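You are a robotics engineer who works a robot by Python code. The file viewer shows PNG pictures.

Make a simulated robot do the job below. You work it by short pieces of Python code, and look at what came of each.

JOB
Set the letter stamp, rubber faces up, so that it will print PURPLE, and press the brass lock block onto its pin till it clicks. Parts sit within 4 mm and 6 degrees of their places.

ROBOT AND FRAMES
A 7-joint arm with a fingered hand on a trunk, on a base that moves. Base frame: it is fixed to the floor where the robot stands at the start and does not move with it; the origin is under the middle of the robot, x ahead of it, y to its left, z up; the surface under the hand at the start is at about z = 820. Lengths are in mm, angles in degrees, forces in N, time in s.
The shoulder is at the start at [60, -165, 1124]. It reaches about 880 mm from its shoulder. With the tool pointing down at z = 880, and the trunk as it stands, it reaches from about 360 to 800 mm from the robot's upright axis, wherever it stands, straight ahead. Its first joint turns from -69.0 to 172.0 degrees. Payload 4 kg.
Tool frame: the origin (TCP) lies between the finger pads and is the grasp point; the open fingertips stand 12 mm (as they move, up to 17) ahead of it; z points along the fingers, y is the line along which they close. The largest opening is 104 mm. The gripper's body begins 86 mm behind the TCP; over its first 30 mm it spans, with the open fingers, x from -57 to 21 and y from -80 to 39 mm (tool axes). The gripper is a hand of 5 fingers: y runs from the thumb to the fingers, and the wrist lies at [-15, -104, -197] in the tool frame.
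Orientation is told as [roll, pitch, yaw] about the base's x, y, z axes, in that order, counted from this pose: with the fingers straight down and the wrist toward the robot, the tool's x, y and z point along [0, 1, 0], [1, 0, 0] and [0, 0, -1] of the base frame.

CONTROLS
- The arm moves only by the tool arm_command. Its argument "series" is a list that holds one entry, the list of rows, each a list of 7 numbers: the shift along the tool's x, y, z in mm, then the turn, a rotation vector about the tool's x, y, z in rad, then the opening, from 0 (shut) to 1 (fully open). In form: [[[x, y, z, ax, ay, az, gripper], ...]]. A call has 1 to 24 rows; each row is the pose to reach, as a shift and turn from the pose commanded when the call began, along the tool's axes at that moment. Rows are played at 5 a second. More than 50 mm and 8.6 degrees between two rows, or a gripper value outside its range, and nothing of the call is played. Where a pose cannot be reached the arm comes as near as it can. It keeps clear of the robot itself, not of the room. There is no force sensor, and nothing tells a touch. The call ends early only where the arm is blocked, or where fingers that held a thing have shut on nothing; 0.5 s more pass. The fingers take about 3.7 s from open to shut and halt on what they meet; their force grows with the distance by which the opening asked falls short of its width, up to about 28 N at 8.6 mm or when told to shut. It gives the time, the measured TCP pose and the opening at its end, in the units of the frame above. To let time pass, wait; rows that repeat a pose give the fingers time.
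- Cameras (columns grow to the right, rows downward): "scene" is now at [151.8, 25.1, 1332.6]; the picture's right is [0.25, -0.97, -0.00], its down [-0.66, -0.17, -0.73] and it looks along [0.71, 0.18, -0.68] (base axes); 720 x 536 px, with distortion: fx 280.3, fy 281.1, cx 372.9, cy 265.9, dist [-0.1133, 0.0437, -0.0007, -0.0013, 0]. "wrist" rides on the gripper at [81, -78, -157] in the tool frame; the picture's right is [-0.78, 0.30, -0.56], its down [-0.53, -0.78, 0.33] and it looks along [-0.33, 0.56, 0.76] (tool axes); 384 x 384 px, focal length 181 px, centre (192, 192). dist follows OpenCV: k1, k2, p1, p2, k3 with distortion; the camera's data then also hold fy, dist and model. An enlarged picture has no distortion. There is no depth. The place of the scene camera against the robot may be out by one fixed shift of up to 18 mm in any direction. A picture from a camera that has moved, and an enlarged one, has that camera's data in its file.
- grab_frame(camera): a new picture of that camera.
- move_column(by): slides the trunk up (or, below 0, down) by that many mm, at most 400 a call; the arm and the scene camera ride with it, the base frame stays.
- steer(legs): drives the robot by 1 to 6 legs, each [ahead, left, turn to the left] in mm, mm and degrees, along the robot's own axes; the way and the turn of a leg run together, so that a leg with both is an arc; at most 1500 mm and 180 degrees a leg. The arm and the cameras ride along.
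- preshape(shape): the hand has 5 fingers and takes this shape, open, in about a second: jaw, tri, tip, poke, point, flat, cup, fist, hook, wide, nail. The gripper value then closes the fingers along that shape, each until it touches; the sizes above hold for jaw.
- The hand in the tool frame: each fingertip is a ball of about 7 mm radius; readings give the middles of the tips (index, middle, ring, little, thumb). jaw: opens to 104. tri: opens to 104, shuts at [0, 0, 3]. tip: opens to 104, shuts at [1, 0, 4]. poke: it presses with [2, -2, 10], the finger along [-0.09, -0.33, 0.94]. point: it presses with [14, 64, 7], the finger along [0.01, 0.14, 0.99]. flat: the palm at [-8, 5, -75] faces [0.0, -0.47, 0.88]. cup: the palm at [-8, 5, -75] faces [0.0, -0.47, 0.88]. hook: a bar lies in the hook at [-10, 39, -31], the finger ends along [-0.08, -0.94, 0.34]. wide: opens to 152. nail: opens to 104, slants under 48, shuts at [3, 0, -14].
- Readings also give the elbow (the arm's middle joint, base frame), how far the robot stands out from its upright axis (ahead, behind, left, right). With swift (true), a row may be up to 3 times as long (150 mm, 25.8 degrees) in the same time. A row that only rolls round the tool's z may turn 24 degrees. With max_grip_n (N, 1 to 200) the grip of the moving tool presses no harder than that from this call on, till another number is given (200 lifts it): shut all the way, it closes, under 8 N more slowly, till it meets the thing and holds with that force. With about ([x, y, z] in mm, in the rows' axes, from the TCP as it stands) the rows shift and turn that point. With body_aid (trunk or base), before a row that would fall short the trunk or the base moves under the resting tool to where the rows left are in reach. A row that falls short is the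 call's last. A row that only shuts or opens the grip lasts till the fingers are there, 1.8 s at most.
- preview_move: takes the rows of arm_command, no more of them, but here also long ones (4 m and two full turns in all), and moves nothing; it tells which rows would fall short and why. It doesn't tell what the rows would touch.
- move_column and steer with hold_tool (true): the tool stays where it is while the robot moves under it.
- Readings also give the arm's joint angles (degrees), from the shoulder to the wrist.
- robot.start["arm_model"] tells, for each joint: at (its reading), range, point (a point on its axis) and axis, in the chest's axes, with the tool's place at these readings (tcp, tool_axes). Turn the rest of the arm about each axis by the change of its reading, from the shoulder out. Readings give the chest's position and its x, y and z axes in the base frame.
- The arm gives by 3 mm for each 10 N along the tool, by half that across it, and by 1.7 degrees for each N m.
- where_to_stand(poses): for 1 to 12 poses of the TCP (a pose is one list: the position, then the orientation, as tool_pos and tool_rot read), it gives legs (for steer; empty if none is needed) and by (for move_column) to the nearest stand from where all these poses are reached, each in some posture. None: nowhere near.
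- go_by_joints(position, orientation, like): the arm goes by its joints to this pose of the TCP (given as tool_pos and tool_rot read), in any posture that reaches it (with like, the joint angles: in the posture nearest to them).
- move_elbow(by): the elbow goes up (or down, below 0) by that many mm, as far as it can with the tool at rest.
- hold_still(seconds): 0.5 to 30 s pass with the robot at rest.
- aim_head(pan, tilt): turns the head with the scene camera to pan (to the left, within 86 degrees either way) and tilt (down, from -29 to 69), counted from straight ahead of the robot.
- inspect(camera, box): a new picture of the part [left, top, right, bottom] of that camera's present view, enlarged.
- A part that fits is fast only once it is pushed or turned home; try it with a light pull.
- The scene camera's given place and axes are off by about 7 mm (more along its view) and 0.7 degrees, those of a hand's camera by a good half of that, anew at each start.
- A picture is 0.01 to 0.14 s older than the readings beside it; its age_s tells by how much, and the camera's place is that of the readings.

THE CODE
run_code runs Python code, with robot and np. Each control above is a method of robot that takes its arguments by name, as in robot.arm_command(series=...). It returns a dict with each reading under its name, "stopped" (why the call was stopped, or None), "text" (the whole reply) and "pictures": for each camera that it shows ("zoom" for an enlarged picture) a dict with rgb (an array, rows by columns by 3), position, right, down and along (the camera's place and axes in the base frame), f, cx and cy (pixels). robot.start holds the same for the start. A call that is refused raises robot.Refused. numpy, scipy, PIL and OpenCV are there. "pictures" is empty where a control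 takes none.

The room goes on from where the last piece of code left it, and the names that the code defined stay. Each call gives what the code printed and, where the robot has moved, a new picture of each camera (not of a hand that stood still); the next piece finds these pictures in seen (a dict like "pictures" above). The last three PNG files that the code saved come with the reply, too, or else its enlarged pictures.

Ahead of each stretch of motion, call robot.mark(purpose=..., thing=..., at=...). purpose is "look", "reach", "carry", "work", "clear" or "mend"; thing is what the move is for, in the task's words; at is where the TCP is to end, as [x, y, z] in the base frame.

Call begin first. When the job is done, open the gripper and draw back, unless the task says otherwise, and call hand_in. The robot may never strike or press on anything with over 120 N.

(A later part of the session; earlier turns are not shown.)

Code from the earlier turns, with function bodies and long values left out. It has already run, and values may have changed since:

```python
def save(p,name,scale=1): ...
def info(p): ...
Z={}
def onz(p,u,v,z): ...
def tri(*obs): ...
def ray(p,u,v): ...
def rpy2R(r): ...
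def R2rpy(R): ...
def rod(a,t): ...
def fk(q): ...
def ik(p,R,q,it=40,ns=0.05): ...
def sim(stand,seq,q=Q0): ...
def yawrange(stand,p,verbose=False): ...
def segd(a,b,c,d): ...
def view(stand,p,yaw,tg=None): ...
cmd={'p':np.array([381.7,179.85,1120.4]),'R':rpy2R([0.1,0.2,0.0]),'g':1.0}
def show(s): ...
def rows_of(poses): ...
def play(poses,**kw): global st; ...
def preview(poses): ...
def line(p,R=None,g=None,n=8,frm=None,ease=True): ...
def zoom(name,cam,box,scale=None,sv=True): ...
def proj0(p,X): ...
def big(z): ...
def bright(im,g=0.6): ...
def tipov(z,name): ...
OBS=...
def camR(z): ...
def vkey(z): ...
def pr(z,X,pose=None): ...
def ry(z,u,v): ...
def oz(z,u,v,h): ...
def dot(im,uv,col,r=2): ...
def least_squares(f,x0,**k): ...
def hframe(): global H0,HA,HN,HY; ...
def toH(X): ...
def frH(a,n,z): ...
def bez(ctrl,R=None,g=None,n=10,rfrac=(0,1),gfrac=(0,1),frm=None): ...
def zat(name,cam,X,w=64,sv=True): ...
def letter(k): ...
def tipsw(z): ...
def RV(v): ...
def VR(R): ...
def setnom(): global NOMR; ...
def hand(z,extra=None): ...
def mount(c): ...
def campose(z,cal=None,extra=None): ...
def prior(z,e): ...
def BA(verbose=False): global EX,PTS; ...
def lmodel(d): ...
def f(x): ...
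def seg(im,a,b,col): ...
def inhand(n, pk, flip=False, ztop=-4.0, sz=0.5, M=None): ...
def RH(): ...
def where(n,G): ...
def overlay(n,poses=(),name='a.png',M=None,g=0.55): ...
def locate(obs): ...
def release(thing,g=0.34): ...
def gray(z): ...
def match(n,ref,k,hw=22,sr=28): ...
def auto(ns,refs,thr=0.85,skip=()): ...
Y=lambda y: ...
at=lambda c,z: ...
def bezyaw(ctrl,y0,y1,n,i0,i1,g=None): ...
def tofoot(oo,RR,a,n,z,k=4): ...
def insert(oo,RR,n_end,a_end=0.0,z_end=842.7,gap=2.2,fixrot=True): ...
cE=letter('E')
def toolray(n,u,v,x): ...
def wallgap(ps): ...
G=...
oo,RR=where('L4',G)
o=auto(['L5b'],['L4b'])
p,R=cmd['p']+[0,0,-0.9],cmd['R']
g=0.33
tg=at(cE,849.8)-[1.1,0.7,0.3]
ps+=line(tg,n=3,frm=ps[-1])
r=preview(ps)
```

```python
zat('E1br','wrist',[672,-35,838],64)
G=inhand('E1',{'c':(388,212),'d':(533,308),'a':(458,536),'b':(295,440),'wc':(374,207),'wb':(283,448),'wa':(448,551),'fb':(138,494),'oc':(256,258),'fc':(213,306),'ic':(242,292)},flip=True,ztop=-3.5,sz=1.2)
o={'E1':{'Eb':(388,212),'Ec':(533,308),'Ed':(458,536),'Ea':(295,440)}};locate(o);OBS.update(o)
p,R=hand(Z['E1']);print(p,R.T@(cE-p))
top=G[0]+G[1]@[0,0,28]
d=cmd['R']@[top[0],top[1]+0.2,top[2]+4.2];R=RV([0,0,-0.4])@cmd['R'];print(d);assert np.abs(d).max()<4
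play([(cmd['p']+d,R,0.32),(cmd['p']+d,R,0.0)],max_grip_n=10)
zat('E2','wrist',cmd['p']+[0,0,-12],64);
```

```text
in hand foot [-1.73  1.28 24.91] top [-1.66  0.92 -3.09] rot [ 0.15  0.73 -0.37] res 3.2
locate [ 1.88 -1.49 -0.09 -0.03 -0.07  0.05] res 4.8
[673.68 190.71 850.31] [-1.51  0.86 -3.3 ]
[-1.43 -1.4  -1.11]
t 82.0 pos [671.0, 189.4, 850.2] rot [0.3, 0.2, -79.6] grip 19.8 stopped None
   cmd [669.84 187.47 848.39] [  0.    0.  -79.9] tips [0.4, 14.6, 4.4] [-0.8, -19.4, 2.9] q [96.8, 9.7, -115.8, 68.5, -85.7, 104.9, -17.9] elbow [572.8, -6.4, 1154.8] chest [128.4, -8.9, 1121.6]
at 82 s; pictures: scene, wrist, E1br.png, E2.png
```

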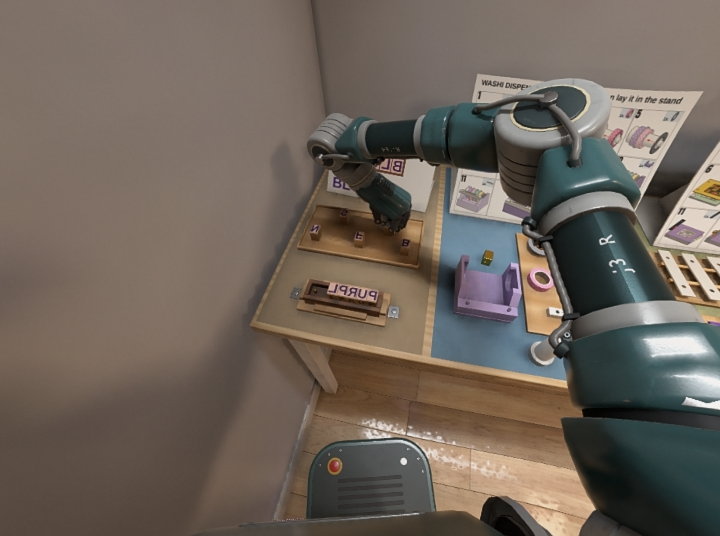

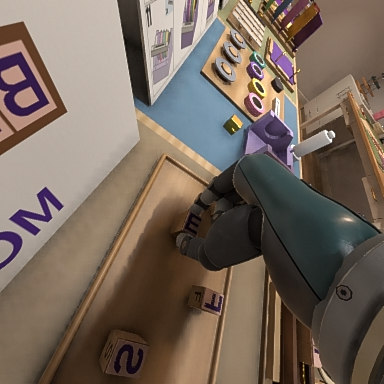

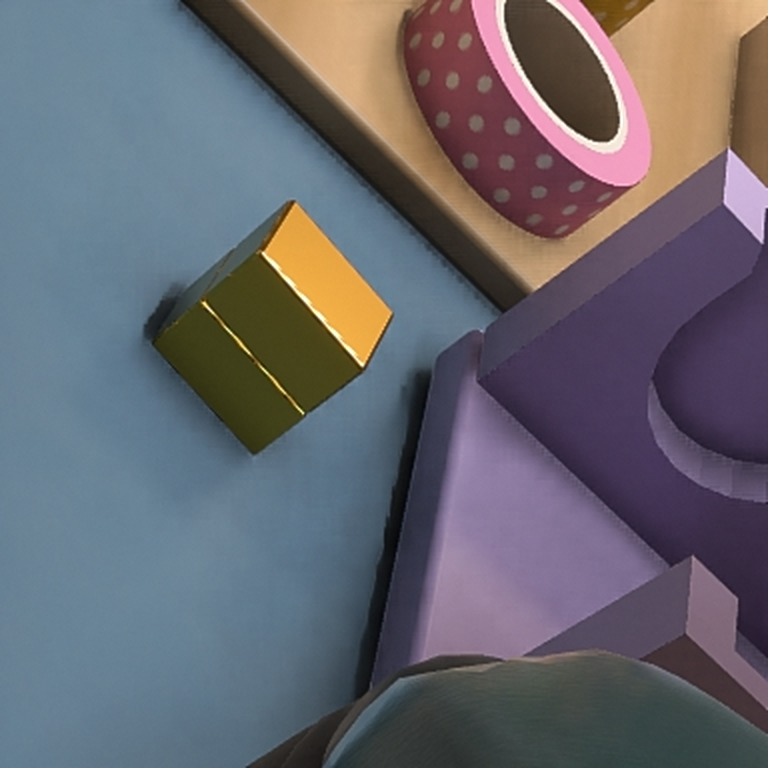

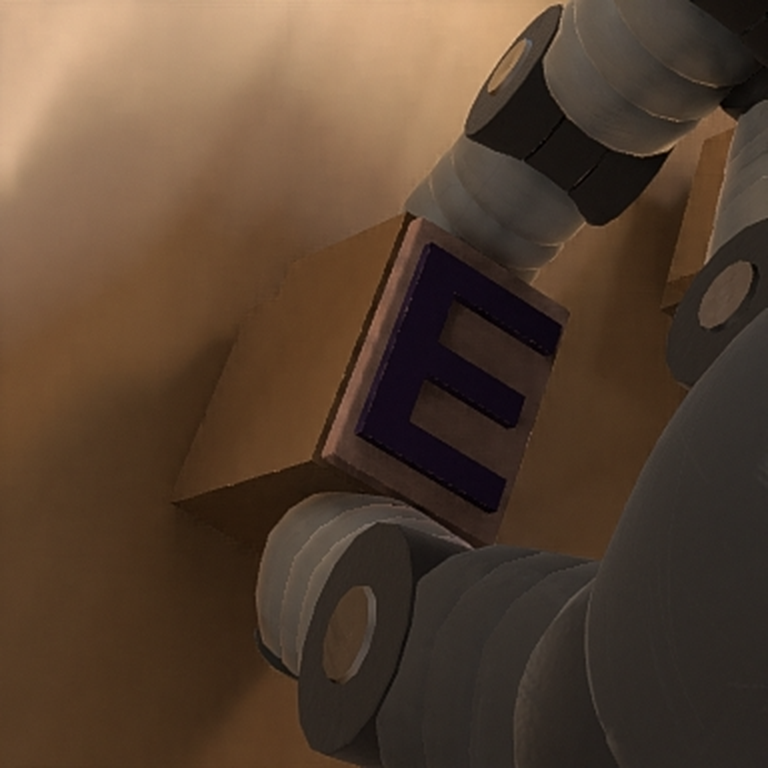

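```python
G=inhand('E2',{'c':(420,218),'d':(568,315),'b':(326,453),'wc':(406,213),'wb':(314,460),'fb':(171,502),'oc':(290,265),'fc':(247,313)},flip=True,ztop=-4.0,sz=0.7)
Rt=RH()@G[1].T;print(R2rpy(Rt))
tg=frH(0,-16.3,877)-Rt@G[0]-[1.8,0.7,0.2]
robot.mark(purpose='carry',thing='letter E',at=frH(0,-20,867).tolist())
up=line(cmd['p']+[0,0,30],n=3,ease=False);keep=dict(cmd);cmd['p']=up[-1][0]
ps=up+bezyaw([cmd['p']+[-15,-3,45],frH(40,-90,920),frH(5,-40,920),tg],-79.9,R2rpy(Rt)[2]-0.3,15,0,14);cmd.update(keep)
tilt=VR(Rt@Y(R2rpy(Rt)[2]).T);ps=[(p,RV(tilt*max(0,i-2)/(len(ps)-3))@R,g) for i,(p,R,g) in enumerate(ps)]
print(wallgap(ps));r=preview(ps);assert max(wallgap(ps))<250 and r['text'].startswith('every')
play(ps)
zat('E3','wrist',cmd['p']+[0,0,-12],64);zat('E3b','wrist',frH(0,-95,858),100);zat('sE3','scene',frH(0,-55,870),110,sv=False)
o=auto(['E3b'],['Q4b'],skip=('hb','hc','ra','rd'));auto(['sE3'],['sQ4'],skip=('hb','hc','ra','rd'),thr=0.93)
oo,RR=where('E3',G);overlay('E3',[(oo,RR)]);overlay('sE3',[(oo,RR)],'b.png')
```

```text
in hand foot [-0.5  -0.26 24.3 ] top [-0.27 -0.83 -3.69] rot [0.47 1.17 0.1 ] res 2.6
[   0.47    1.17 -167.71]
[193, 193, 193, 194, 195, 197, 197, 198, 199, 201, 202, 203, 202, 201, 197, 196, 197, 201]
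every row is in reach
fingertips at the last pose, as now bent (base frame): [[450.0, 238.0, 897.0], [464.0, 251.0, 955.0], [464.0, 267.0, 964.0], [463.0, 278.0, 969.0], [483.0, 246.0, 899.0]]
t 86.1 pos [465.0, 242.5, 902.7] rot [0.5, 1.2, -167.7] grip 18.1 stopped None
   cmd [463.5  241.02 901.1 ] [   0.46    1.18 -168.01] tips [0.4, 14.6, 4.4] [-0.8, -19.4, 2.9] q [102.1, 13.3, -109.9, 86.8, -40.9, 80.5, 76.6] elbow [573.3, -30.2, 1186.7] chest [128.0, -9.7, 1122.4]
E3b {'NR': 0.86, 'eF': 0.92, 'md': 0.9, 'ma': 0.97, 'rc': 0.89, 'rb': 0.98}
locate [ 0.13 -0.76 -0.53  0.01 -0.08  0.04] res 1.9
sE3 {'FR': 0.99, 'NR': 0.99, 'rb': 0.98, 'rc': 0.99, 'ma': 0.99, 'mb': 1.0, 'mc': 0.99, 'md': 1.0}
locate [-0.15  0.28  0.44  0.02 -0.02 -0.02] res 1.4
hand [465.13 241.74 902.17] [   0.51    1.28 -167.66] -cmd [1.63 0.71 1.08] | foot(a,n,z) [ -0.12 -16.27 877.88] rot [-0.04 -0.1   0.06]
at 86 s; pictures: scene, wrist, E3b.png, a.png, b.png
```

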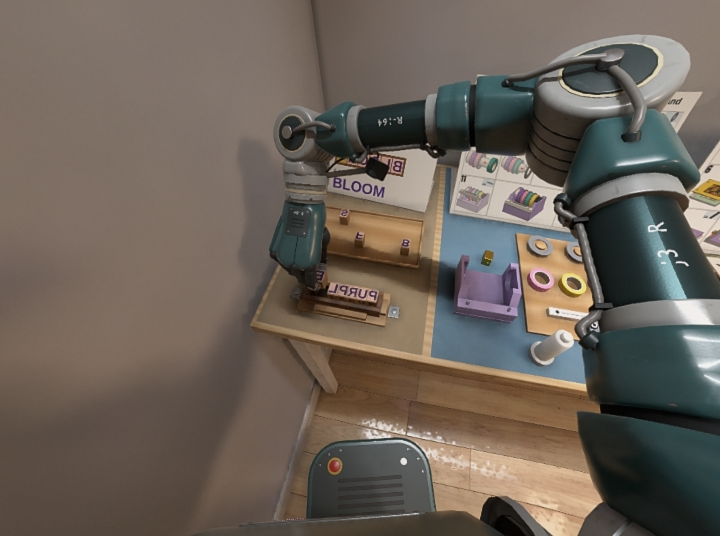

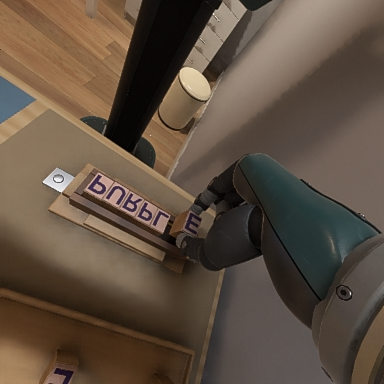

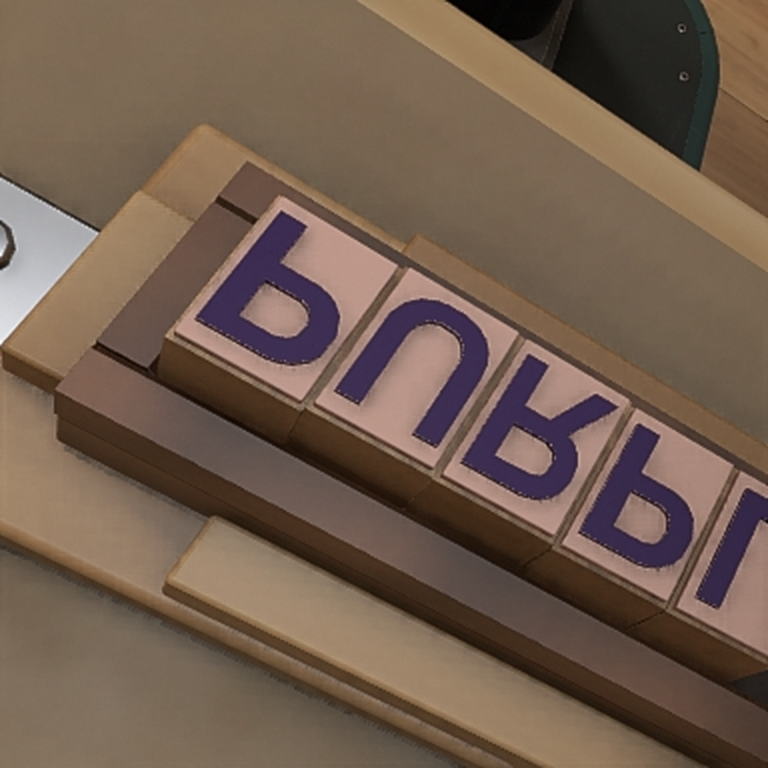

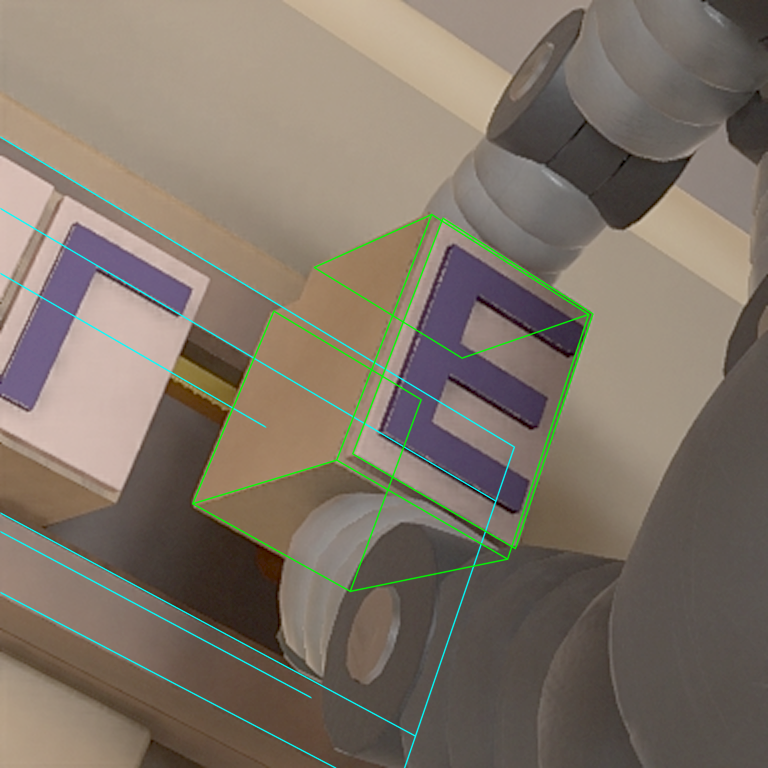

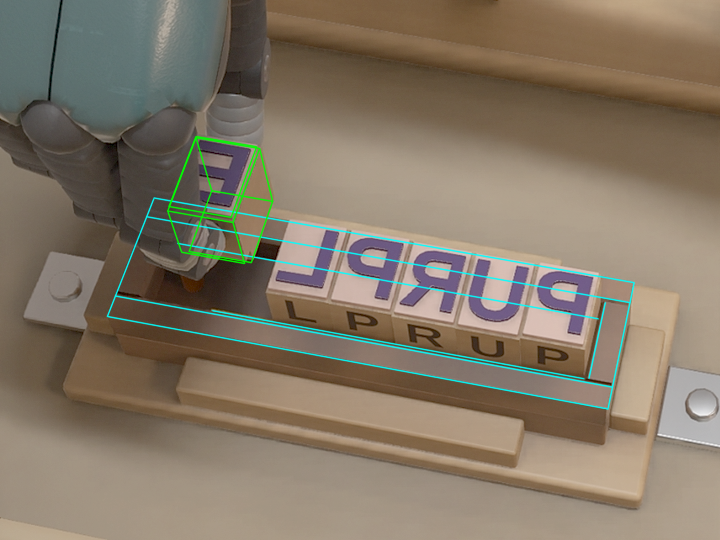

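```python
for uv in [(66,197),(210,277),(116,493)]: print(toH(oz(Z['E3'],*uv,870.6)))
arm=cmd['p']-oo;R=cmd['R']
wp=[(-16.5,873),(-16.8,866),(-17.2,859),(-17.4,855),(-17.5,852.3),(-17.6,849.3),(-18,846.3),(-19.3,844.4),(-20.6,843.6),(-20.7,842.7)]
play([(frH(0.1,n,z)+arm,R,0) for n,z in wp])
zat('E4','wrist',cmd['p']+[0,0,-12],64,sv=False);zat('E4b','wrist',frH(0,-95,858),100,sv=False);zat('sE4','scene',frH(0,-55,870),110)
o=auto(['E4b'],['Q4b'],skip=('hb','hc','ra','rd'),thr=0.8)
oo,RR=where('E4',G);overlay('E4',[(oo,RR)])
```

```text
[-10.72 -46.39 870.6 ]
[-11.29 -29.92 870.6 ]
[ 11.95 -29.73 870.6 ]
t 88.4 pos [465.3, 236.8, 866.5] rot [0.4, 1.2, -167.6] grip 18.1 stopped None
   cmd [464.66 236.74 865.92] [   0.46    1.18 -168.01] tips [0.4, 14.6, 4.4] [-0.8, -19.4, 2.9] q [98.9, 13.3, -111.7, 86.8, -43.4, 77.9, 75.2] elbow [574.9, -28.7, 1167.2] chest [128.0, -9.6, 1122.4]
E4b {'NR': 0.82, 'eF': 0.94, 'mc': 0.85, 'md': 0.86, 'ma': 0.97, 'rc': 0.87, 'rb': 0.97}
locate [ 0.33  0.83 -0.36 -0.06 -0.07  0.02] res 1.8
hand [465.63 237.63 866.14] [   0.47    1.26 -167.58] -cmd [0.97 0.89 0.22] | foot(a,n,z) [ -0.51 -20.37 841.84] rot [-0.   -0.08  0.13]
at 88 s; pictures: scene, wrist, sE4.png, a.png
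```

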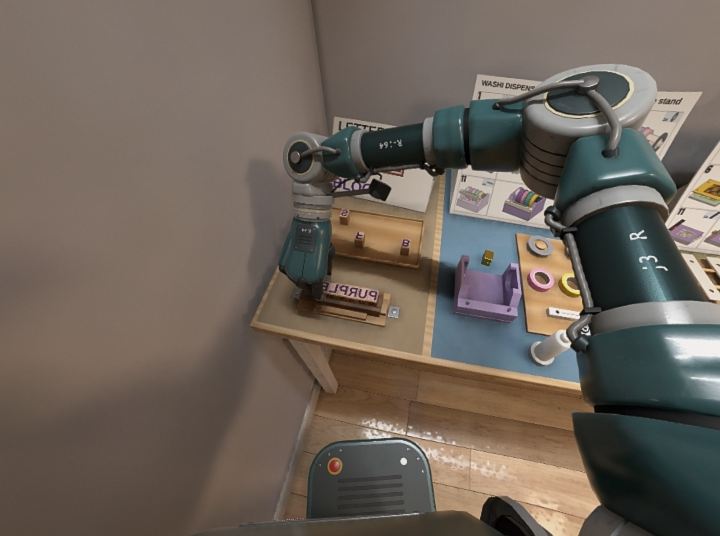

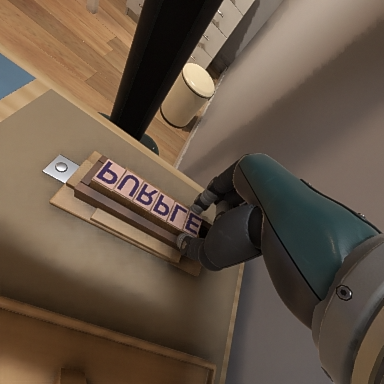

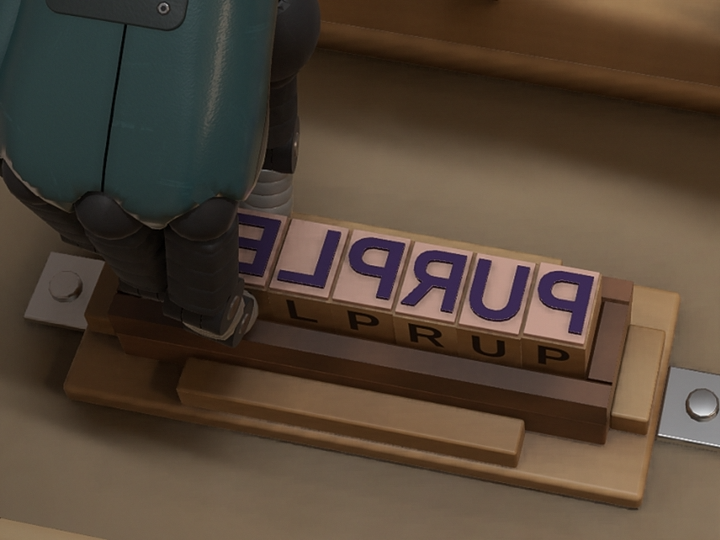

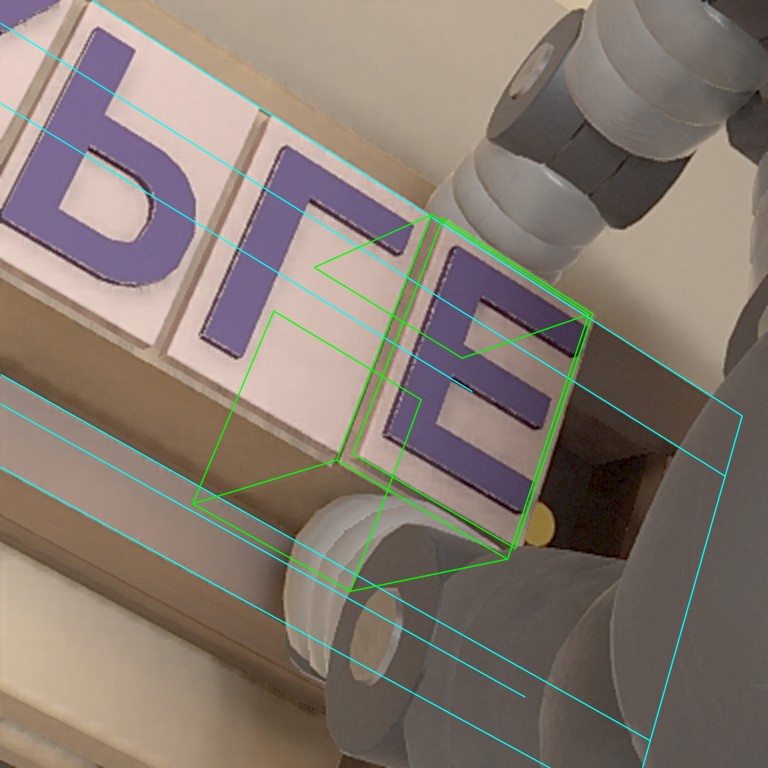

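```python
OBS['s_b']={'ka':(317,194),'kb':(401,206),'kc':(397,280),'kd':(314,267),'kfd':(291,342)}
OBS['R1br']={'ka':(409,383),'kb':(509,507),'kd':(348,669),'kfa':(205,306),'kfd':(132,569)}
OBS['E1br']={'ka':(260,250),'kb':(294,201),'kc':(394,315),'kd':(362,369),'kfa':(152,343),'kfd':(254,454)}
setnom();BA()
cK=letter('k');print([PTS[k] for k in('ka','kb','kc','kd','kfa','kfd')])
for n in('s_b','R1br','E1br'): print(n,{k:(pr(Z[n],PTS[k])[0]-v).round(1).tolist() for k,v in OBS[n].items()})
save(Z['Q3br'],'a.png',2);zoom('sK','scene',[430,235,550,325]);zoom('sK2','scene',[462,238,512,276]);
```

```text
cost 166.44527087363923 {'wrist': array([ 1.3 ,  1.05,  2.57, -0.35, -0.56, -0.38]), 'scene': array([ 1.79, -6.35, 11.88,  0.26, -0.2 , -0.5 ])} sd [0.43 0.34 0.54 0.07 0.08 0.08 1.01 0.97 1.13 0.13 0.12 0.11]
holder 12.445245107778192 [462.5  258.17 851.47] 853.5802122658686
k [689.99 -31.   842.4 ] 23.1 17.1 2.0 1.4
[array([701.29, -21.94, 842.39]), array([701.74, -39.26, 842.28]), array([678.66, -39.84, 842.54]), array([678.26, -22.97, 842.38]), array([701.34, -21.64, 820.  ]), array([677.77, -22.46, 820.13])]
s_b {'ka': [0.3, -1.1], 'kb': [-1.4, 0.6], 'kc': [-0.5, 0.6], 'kd': [0.2, 0.4], 'kfd': [1.7, -0.5]}
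R1br {'ka': [0.5, 0.3], 'kb': [0.1, 0.6], 'kd': [-0.8, -0.3], 'kfa': [0.6, 0.0], 'kfd': [0.3, -0.8]}
E1br {'ka': [-1.0, 1.1], 'kb': [-1.0, -1.0], 'kc': [0.1, -0.5], 'kd': [1.2, -1.1], 'kfa': [-0.4, 0.7], 'kfd': [0.9, 1.8]}
at 88 s; pictures: a.png, sK.png, sK2.png
```

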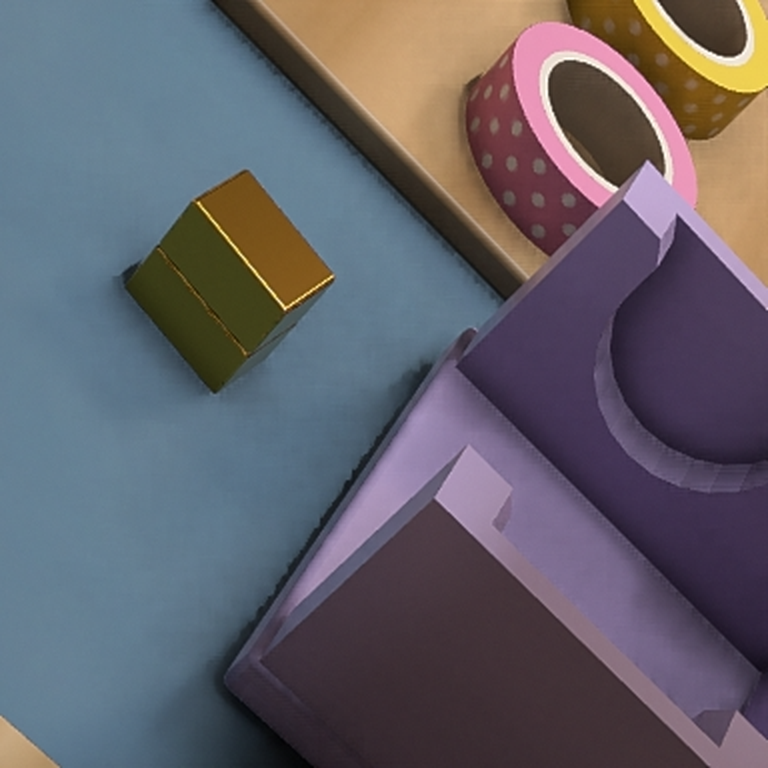

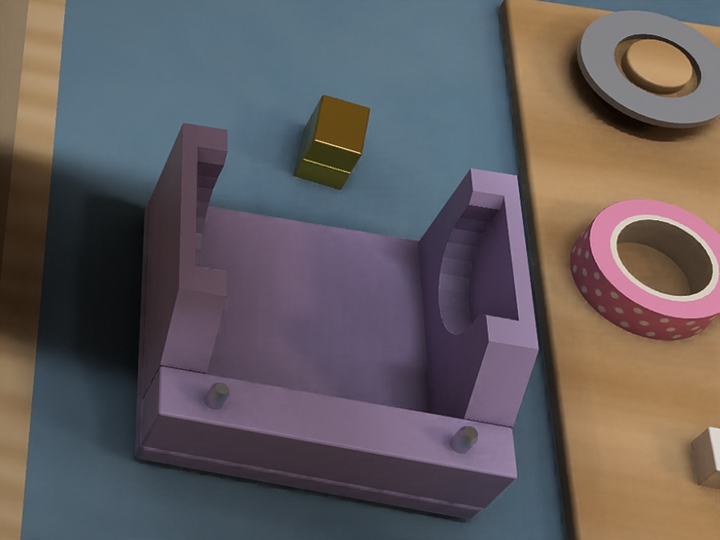

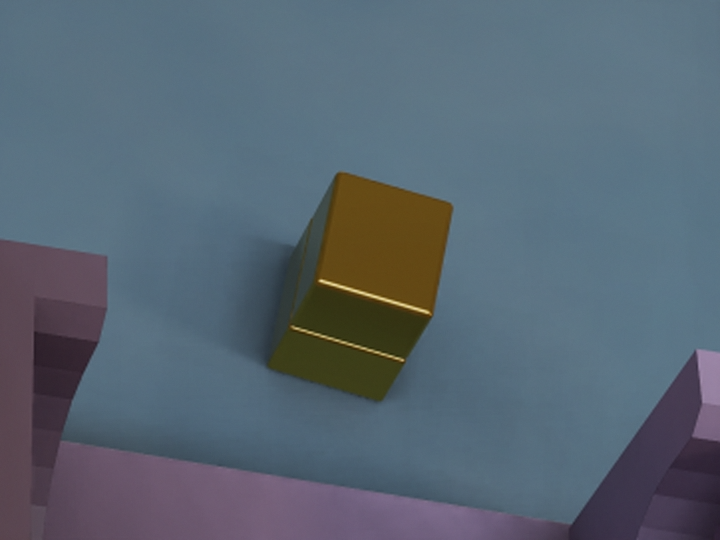

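```python
def tr(*obs):
    A=np.zeros((3,3));b=np.zeros(3);rs=[ry(Z[n],u,v) for n,u,v in obs]
    for o,d in rs: M=np.eye(3)-np.outer(d,d);A+=M;b+=M@o
    X=np.linalg.solve(A,b);return X,[round(float(np.linalg.norm(np.cross(X-o,d))),2) for o,d in rs]
gK=at(cK,841.3);RK=Y(1.7)
for n,ob in {'Lin':[('s_b',158,245),('Q3br',470,443),('sK',227,129)],'Rin':[('s_b',575,261),('Q3br',623,197),('sK',471,169)],'Rbase':[('s_b',519,416),('Q3br',456,366)]}.items():
    X,e=tr(*ob);print(n,X,e,'in tool',RK.T@(X-gK))
keep=dict(cmd);cmd['p']=cmd['p']+[0,0,26]
hv=gK+[0,0,21]-[1.2,1.0,0.6]
psK=bezyaw([cmd['p']+frH(10,-40,40)-H0,frH(50,-130,950),frH(120,-250,960),hv+[5,5,110],hv],-168,1.6,24,0,23,g=0.36);cmd.update(keep)
print([(x[0].round(0).tolist(),int(R2rpy(x[1])[2])) for x in psK]);print(wallgap(psK));preview(psK);
```

```text
Lin [638.48  11.13 878.29] [0.43, 0.29, 0.65] in tool [ 43.64 -50.23 -36.99]
Rin [655.94 -67.86 877.64] [0.47, 0.38, 0.79] in tool [-35.83 -35.13 -36.34]
Rbase [655.89 -67.42 832.51] [0.29, 0.29] in tool [-35.39 -35.17   8.79]
[([467.0, 232.0, 896.0], -165), ([470.0, 227.0, 902.0], -159), ([475.0, 220.0, 907.0], -151), ([481.0, 211.0, 913.0], -143), ([489.0, 201.0, 919.0], -135), ([498.0, 189.0, 925.0], -127), ([510.0, 176.0, 930.0], -119), ([523.0, 161.0, 935.0], -111), ([537.0, 145.0, 940.0], -103), ([553.0, 127.0, 944.0], -95), ([569.0, 109.0, 947.0], -87), ([586.0, 90.0, 949.0], -79), ([603.0, 72.0, 950.0], -71), ([620.0, 54.0, 950.0], -63), ([635.0, 37.0, 949.0], -54), ([648.0, 21.0, 945.0], -46), ([660.0, 8.0, 940.0], -38), ([670.0, -4.0, 932.0], -30), ([677.0, -13.0, 923.0], -22), ([683.0, -21.0, 912.0], -14), ([686.0, -26.0, 900.0], -6), ([688.0, -29.0, 887.0], -1), ([689.0, -31.0, 874.0], 1), ([689.0, -32.0, 862.0], 1)]
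[195, 198, 204, 208, 208, 205, 199, 189, 175, 158, 138, 116, 91, 65, 39, 12, -1, -13, -25, -37, -49, -57, -62, -63]
every row is in reach
fingertips at the last pose, as now bent (base frame): [[706.0, -30.0, 858.0], [689.0, -39.0, 921.0], [686.0, -56.0, 928.0], [687.0, -68.0, 933.0], [672.0, -31.0, 859.0]]
at 88 s; pictures: scene, wrist
```

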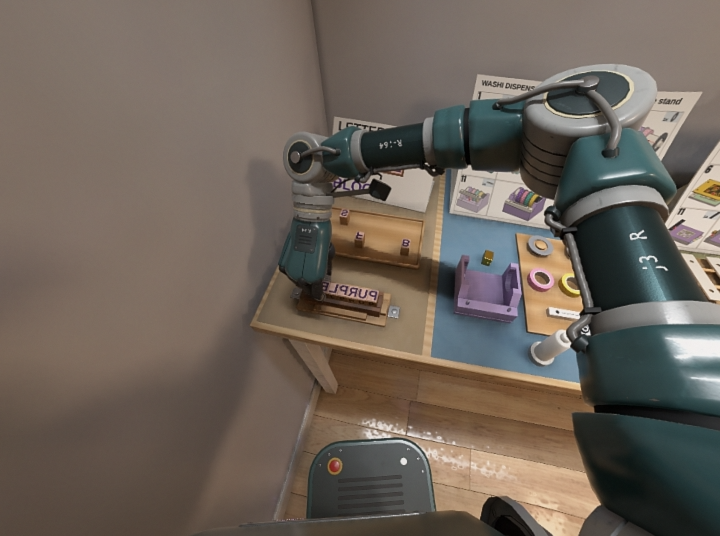

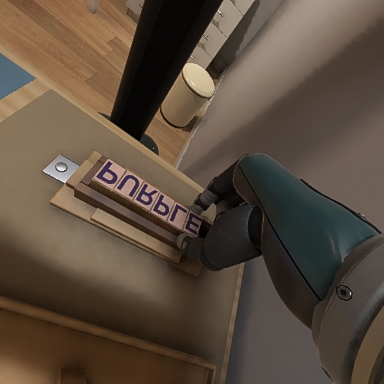

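```python
robot.mark(purpose='clear',thing='letter E',at=(cmd['p']+[0,0,26]).tolist())
p,R=cmd['p'],cmd['R'];g=0.33;play([(p,R,g),(p+[0,0,5],R,g),(p+[0,0,15],R,g),(p+[0,0,26],R,g)])
zat('E5','wrist',frH(0,-30,860),80,sv=False)
robot.mark(purpose='reach',thing='brass lock block',at=gK.tolist())
play([(p,R,0.33) for p,R,_ in psK])
zat('K1','wrist',cK,70);zat('sK1','scene',cK,90);zat('sK1h','scene',frH(0,-55,855),110);
```

```text
t 90.5 pos [466.2, 236.5, 893.4] rot [0.4, 1.2, -167.6] grip 33.3 stopped None
   cmd [464.66 236.74 891.92] [   0.46    1.18 -168.01] tips [0.7, 24.5, 3.7] [0.1, -25.3, 2.8] q [101.2, 14.0, -110.2, 87.5, -41.9, 79.9, 76.3] elbow [574.3, -32.7, 1182.3] chest [128.0, -9.9, 1122.4]
t 95.7 pos [691.0, -29.5, 860.4] rot [0.1, -0.2, 1.8] grip 33.3 stopped None
   cmd [688.79 -32.   861.7 ] [0.  0.  1.6] tips [0.7, 24.5, 3.7] [0.1, -25.3, 2.8] q [108.9, 69.3, -123.9, 124.1, -133.1, 69.9, -88.0] elbow [514.4, -342.2, 1155.9] chest [128.5, -12.4, 1120.4]
at 96 s; pictures: scene, wrist, K1.png, sK1.png, sK1h.png
```

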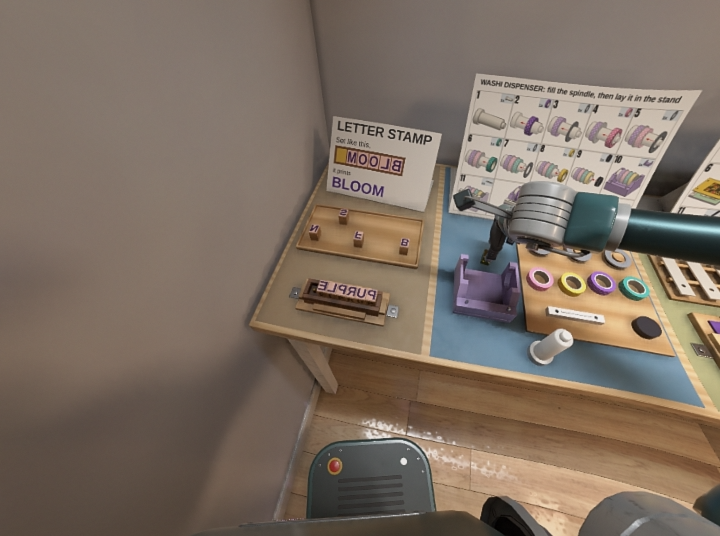

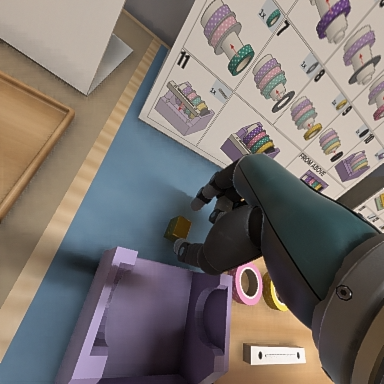

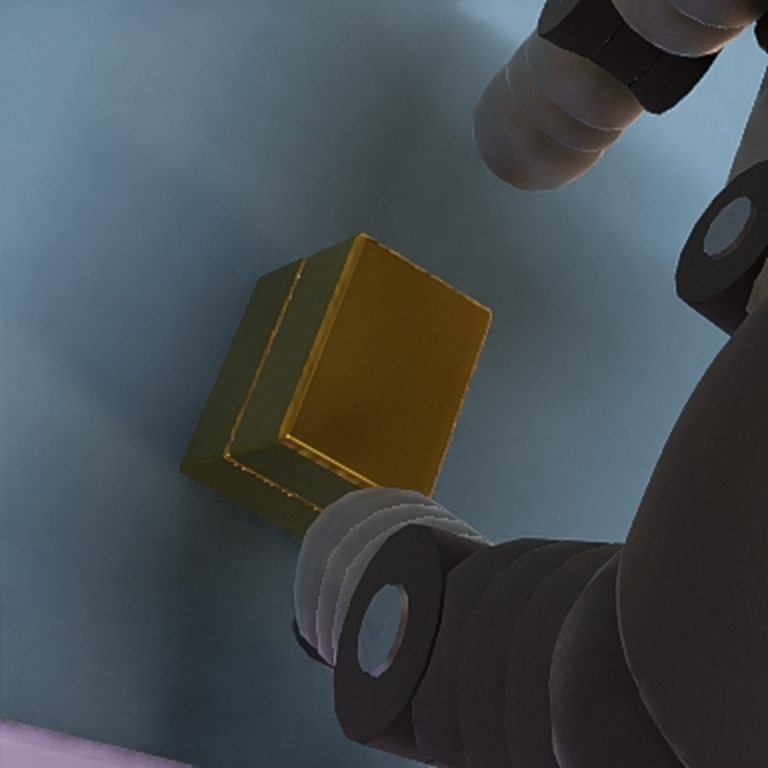

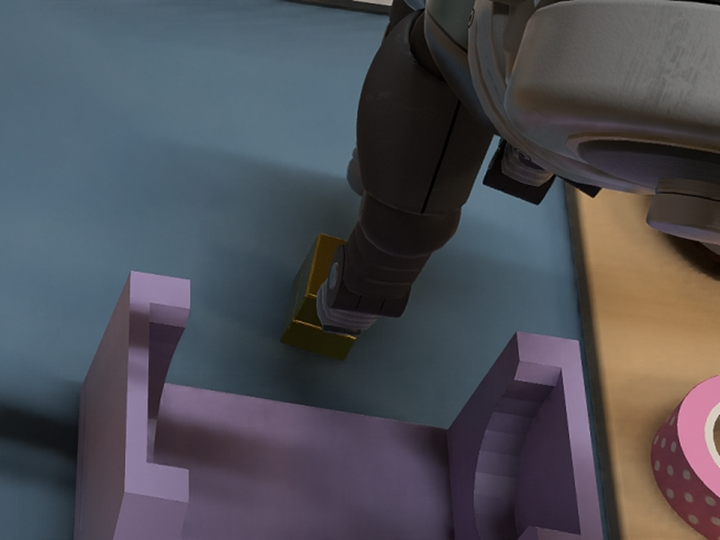

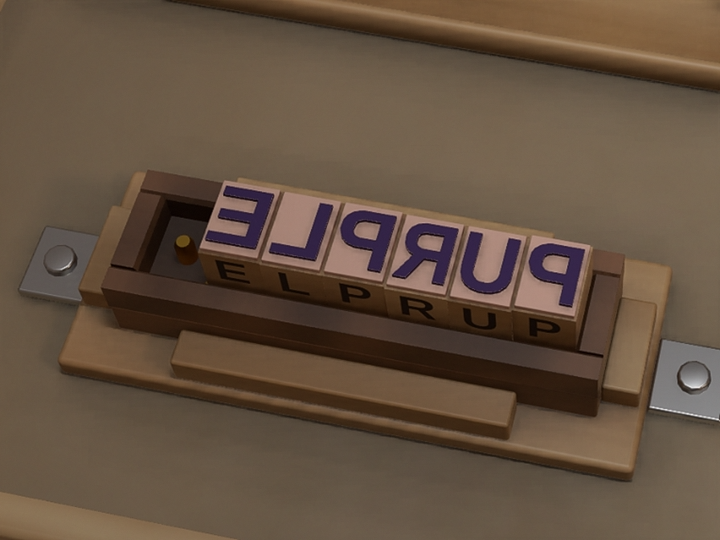

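```python
auto(['sK1h'],['su1','sQ4'],skip=('hb','hc','qa','qb','qc','qd','ra','rd','ribL'),thr=0.93)
for uv in [(224,181),(279,190),(258,258),(201,248)]: print(toH(oz(Z['sK1h'],*uv,870.9)))
o={'K1':{'ka':(362,234),'kb':(492,312),'kd':(284,436),'kfa':(260,278),'kfd':(178,469)}};locate(o);OBS.update(o)
p,R=hand(Z['K1']);print(p,R2rpy(R),R.T@(cK-p))
d=gK+RK@[0,0.4,0]-p;print(d);assert np.abs(d[:2]).max()<3.5
ps=[(cmd['p']+d*[0.8,0.8,0.2],cmd['R'],0.33),(cmd['p']+d*[1,1,0.5],cmd['R'],0.33),(cmd['p']+d*[1,1,0.8],cmd['R'],0.33),(cmd['p']+d,cmd['R'],0.33)]
play(ps)
zat('K2','wrist',cK-[0,0,6],64);zat('sK2','scene',cK,60);
```

```text
sK1h {'NL': 0.99, 'NR': 0.99, 'bL': 0.98, 'FR': 1.0, 'rb': 0.98, 'rc': 0.99, 'ma': 0.99, 'mb': 0.99, 'mc': 1.0, 'md': 1.0}
locate [ 0.34  0.97 -0.58 -0.05 -0.03  0.02] res 1.6
[ 11.26 -12.32 870.9 ]
[ 11.48 -28.5  870.9 ]
[-10.95 -29.2  870.9 ]
[-11.04 -12.78 870.9 ]
locate [-0.52 -0.28  0.26 -0.03  0.08 -0.02] res 2.5
[690.48 -29.78 860.66] [ 0.08 -0.12  1.78] [-1.23 -0.57 18.26]
[ -0.09  -1.21 -19.36]
t 96.7 pos [689.5, -29.8, 841.9] rot [0.2, 0.0, 1.7] grip 33.3 stopped None
   cmd [688.7  -33.22 842.34] [0.  0.  1.6] tips [0.7, 24.5, 3.7] [0.1, -25.3, 2.8] q [106.2, 68.7, -124.6, 123.3, -135.9, 68.3, -86.0] elbow [518.2, -344.6, 1149.2] chest [128.5, -12.5, 1120.4]
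at 97 s; pictures: scene, wrist, K2.png, sK2.png
```

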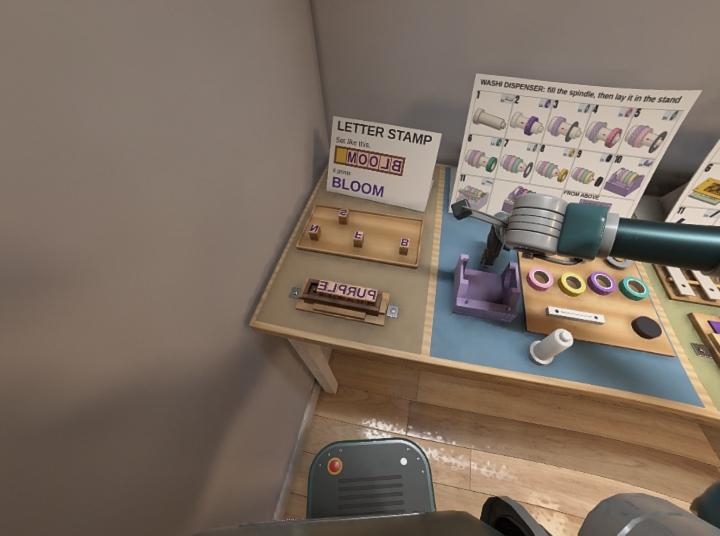

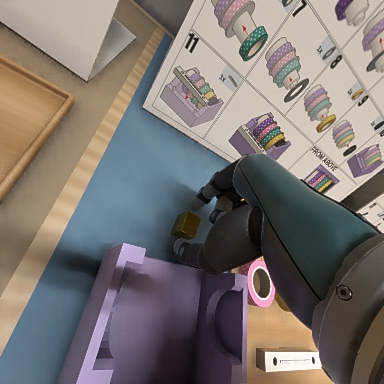

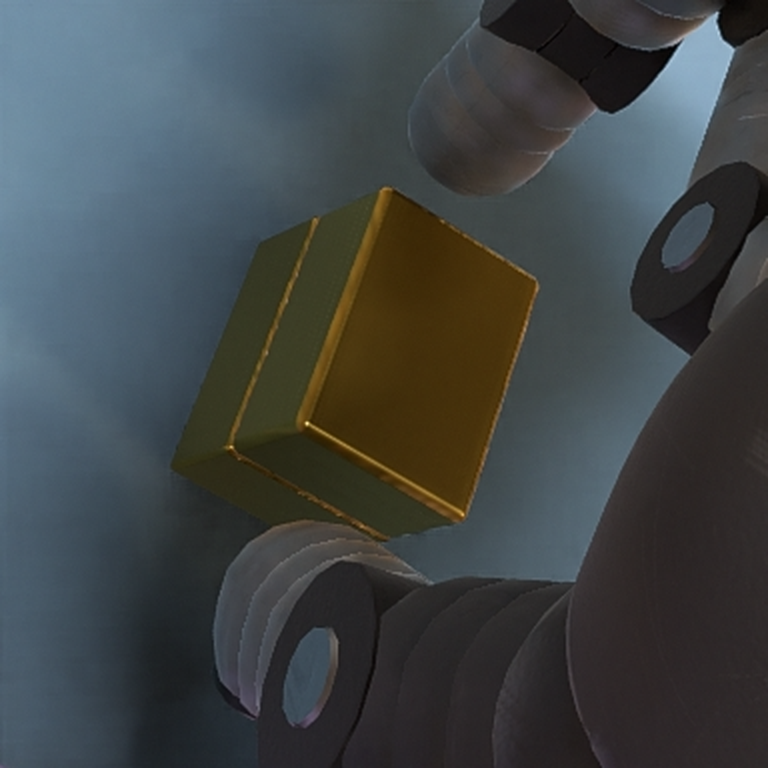

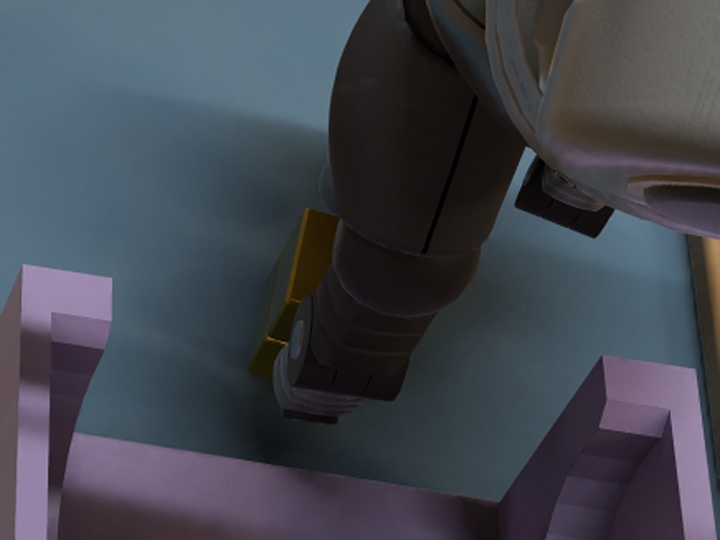

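```python
pkK={'a':(386,187),'b':(539,282),'c':(464,519),'d':(305,424),'fa':(260,243),'fd':(170,469)}
o={'K2':{'k'+k:v for k,v in pkK.items()}};locate(o);OBS.update(o)
p,R=hand(Z['K2']);top=R.T@(cK-p);print(p,R2rpy(R),top)
KM=lmodel([11.85,8.9,22.0,11.6,8.65,22.4,0,0])
G=inhand('K2',pkK,ztop=top[2],sz=0.6,M=KM)
d=cmd['R']@[top[0]-0.1,top[1]+0.3,top[2]+1.6];print(d);assert np.abs(d).max()<3
play([(cmd['p']+d,cmd['R'],0.30),(cmd['p']+d,cmd['R'],0.0)],max_grip_n=15)
zat('K3','wrist',cmd['p']+[0,0,-12],64);
```

```text
locate [ 0.74 -0.75  0.12 -0.04 -0.15 -0.06] res 2.5
[690.24 -30.55 842.02] [ 0.16 -0.15  1.64] [-0.45 -0.27 -0.38]
in hand foot [-0.43 -0.45 22.17] top [-0.55 -0.13 -0.23] rot [0.31 0.81 0.6 ] res 2.6
[ 0.05 -0.55 -1.22]
t 98.4 pos [690.3, -32.0, 840.5] rot [0.2, -0.1, 1.7] grip 19.1 stopped None
   cmd [688.75 -33.76 841.12] [0.  0.  1.6] tips [0.1, 15.1, 4.4] [0.5, -18.0, 2.3] q [106.0, 68.9, -124.7, 123.3, -136.1, 68.2, -86.0] elbow [516.1, -340.4, 1148.8] chest [128.5, -12.5, 1120.4]
at 98 s; pictures: scene, wrist, K3.png
```

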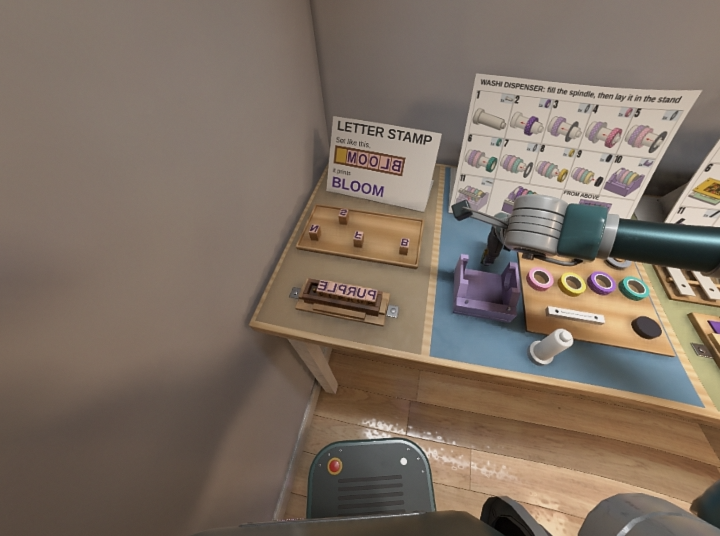

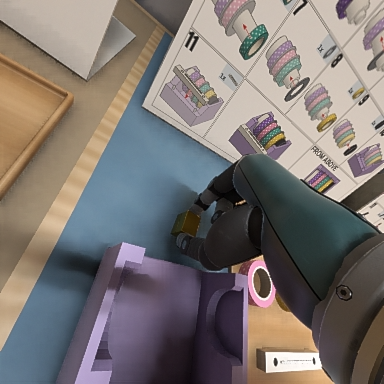

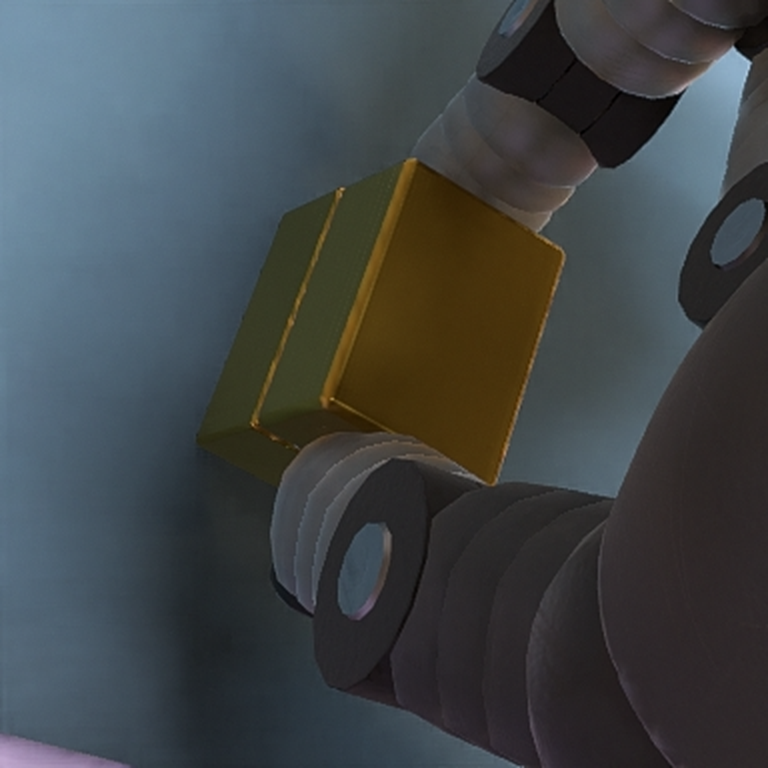

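```python
G=inhand('K3',{'a':(412,158),'b':(565,253),'d':(330,400),'fa':(284,214),'fd':(195,442)},ztop=-1.7,sz=0.6,M=KM)
Rt=RH()@G[1].T;print(R2rpy(Rt));Rt=RV([-0.15,0.1,-0.2])@Rt
tg=frH(0,1.0,858.5)-Rt@G[0]-[0.7,1.0,0.4]
robot.mark(purpose='carry',thing='brass lock block',at=frH(0,0,866).tolist())
ps=line(cmd['p']+[0,0,45],n=4,ease=False);ps[0]=(cmd['p']+[0,0,7],)+ps[0][1:];ps[1]=(cmd['p']+[0,0,18],)+ps[1][1:];ps[2]=(cmd['p']+[0,0,31],)+ps[2][1:]
ps+=bez([cmd['p']+[0,0,115],frH(90,-90,945),tg+[0,2,50],tg],Rt,n=16,frm=ps[-1],rfrac=(0.2,0.9))
print([x[0].round(0).tolist() for x in ps]);print(wallgap(ps));r=preview(ps);assert max(wallgap(ps))<262 and r['text'].startswith('every')
play(ps)
zat('K4','wrist',tg+[0,0,-14],64);zat('K4b','wrist',frH(0,0,850),90);zat('sK4','scene',frH(0,-30,860),110);
```

```text
in hand foot [ 0.22 -0.59 20.78] top [ 0.03 -0.43 -1.62] rot [0.49 0.4  1.32] res 1.4
[-0.49 -0.41 11.13]
[[689.0, -34.0, 848.0], [689.0, -34.0, 859.0], [689.0, -34.0, 872.0], [689.0, -34.0, 886.0], [688.0, -32.0, 896.0], [684.0, -25.0, 906.0], [676.0, -11.0, 917.0], [664.0, 10.0, 925.0], [646.0, 38.0, 932.0], [624.0, 71.0, 936.0], [600.0, 106.0, 937.0], [573.0, 142.0, 936.0], [547.0, 174.0, 932.0], [523.0, 202.0, 927.0], [502.0, 224.0, 920.0], [485.0, 240.0, 912.0], [474.0, 250.0, 903.0], [466.0, 256.0, 894.0], [463.0, 258.0, 886.0], [462.0, 258.0, 879.0]]
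[-65, -65, -65, -65, -63, -55, -40, -17, 12, 48, 88, 127, 163, 195, 220, 238, 249, 256, 258, 259]
every row is in reach
fingertips at the last pose, as now bent (base frame): [[477.0, 262.0, 876.0], [461.0, 251.0, 932.0], [460.0, 233.0, 941.0], [461.0, 222.0, 947.0], [445.0, 255.0, 876.0]]
t 102.7 pos [461.9, 259.8, 878.8] rot [-0.5, -0.2, 11.0] grip 19.1 stopped None
   cmd [462.07 258.25 878.88] [-0.61 -0.28 10.93] tips [0.1, 15.1, 4.4] [0.5, -18.0, 2.3] q [102.7, 7.3, -109.0, 118.6, -116.5, 92.5, -50.2] elbow [560.9, 3.3, 1192.4] chest [126.3, -9.3, 1122.2]
at 103 s; pictures: scene, wrist, K4.png, K4b.png, sK4.png
```

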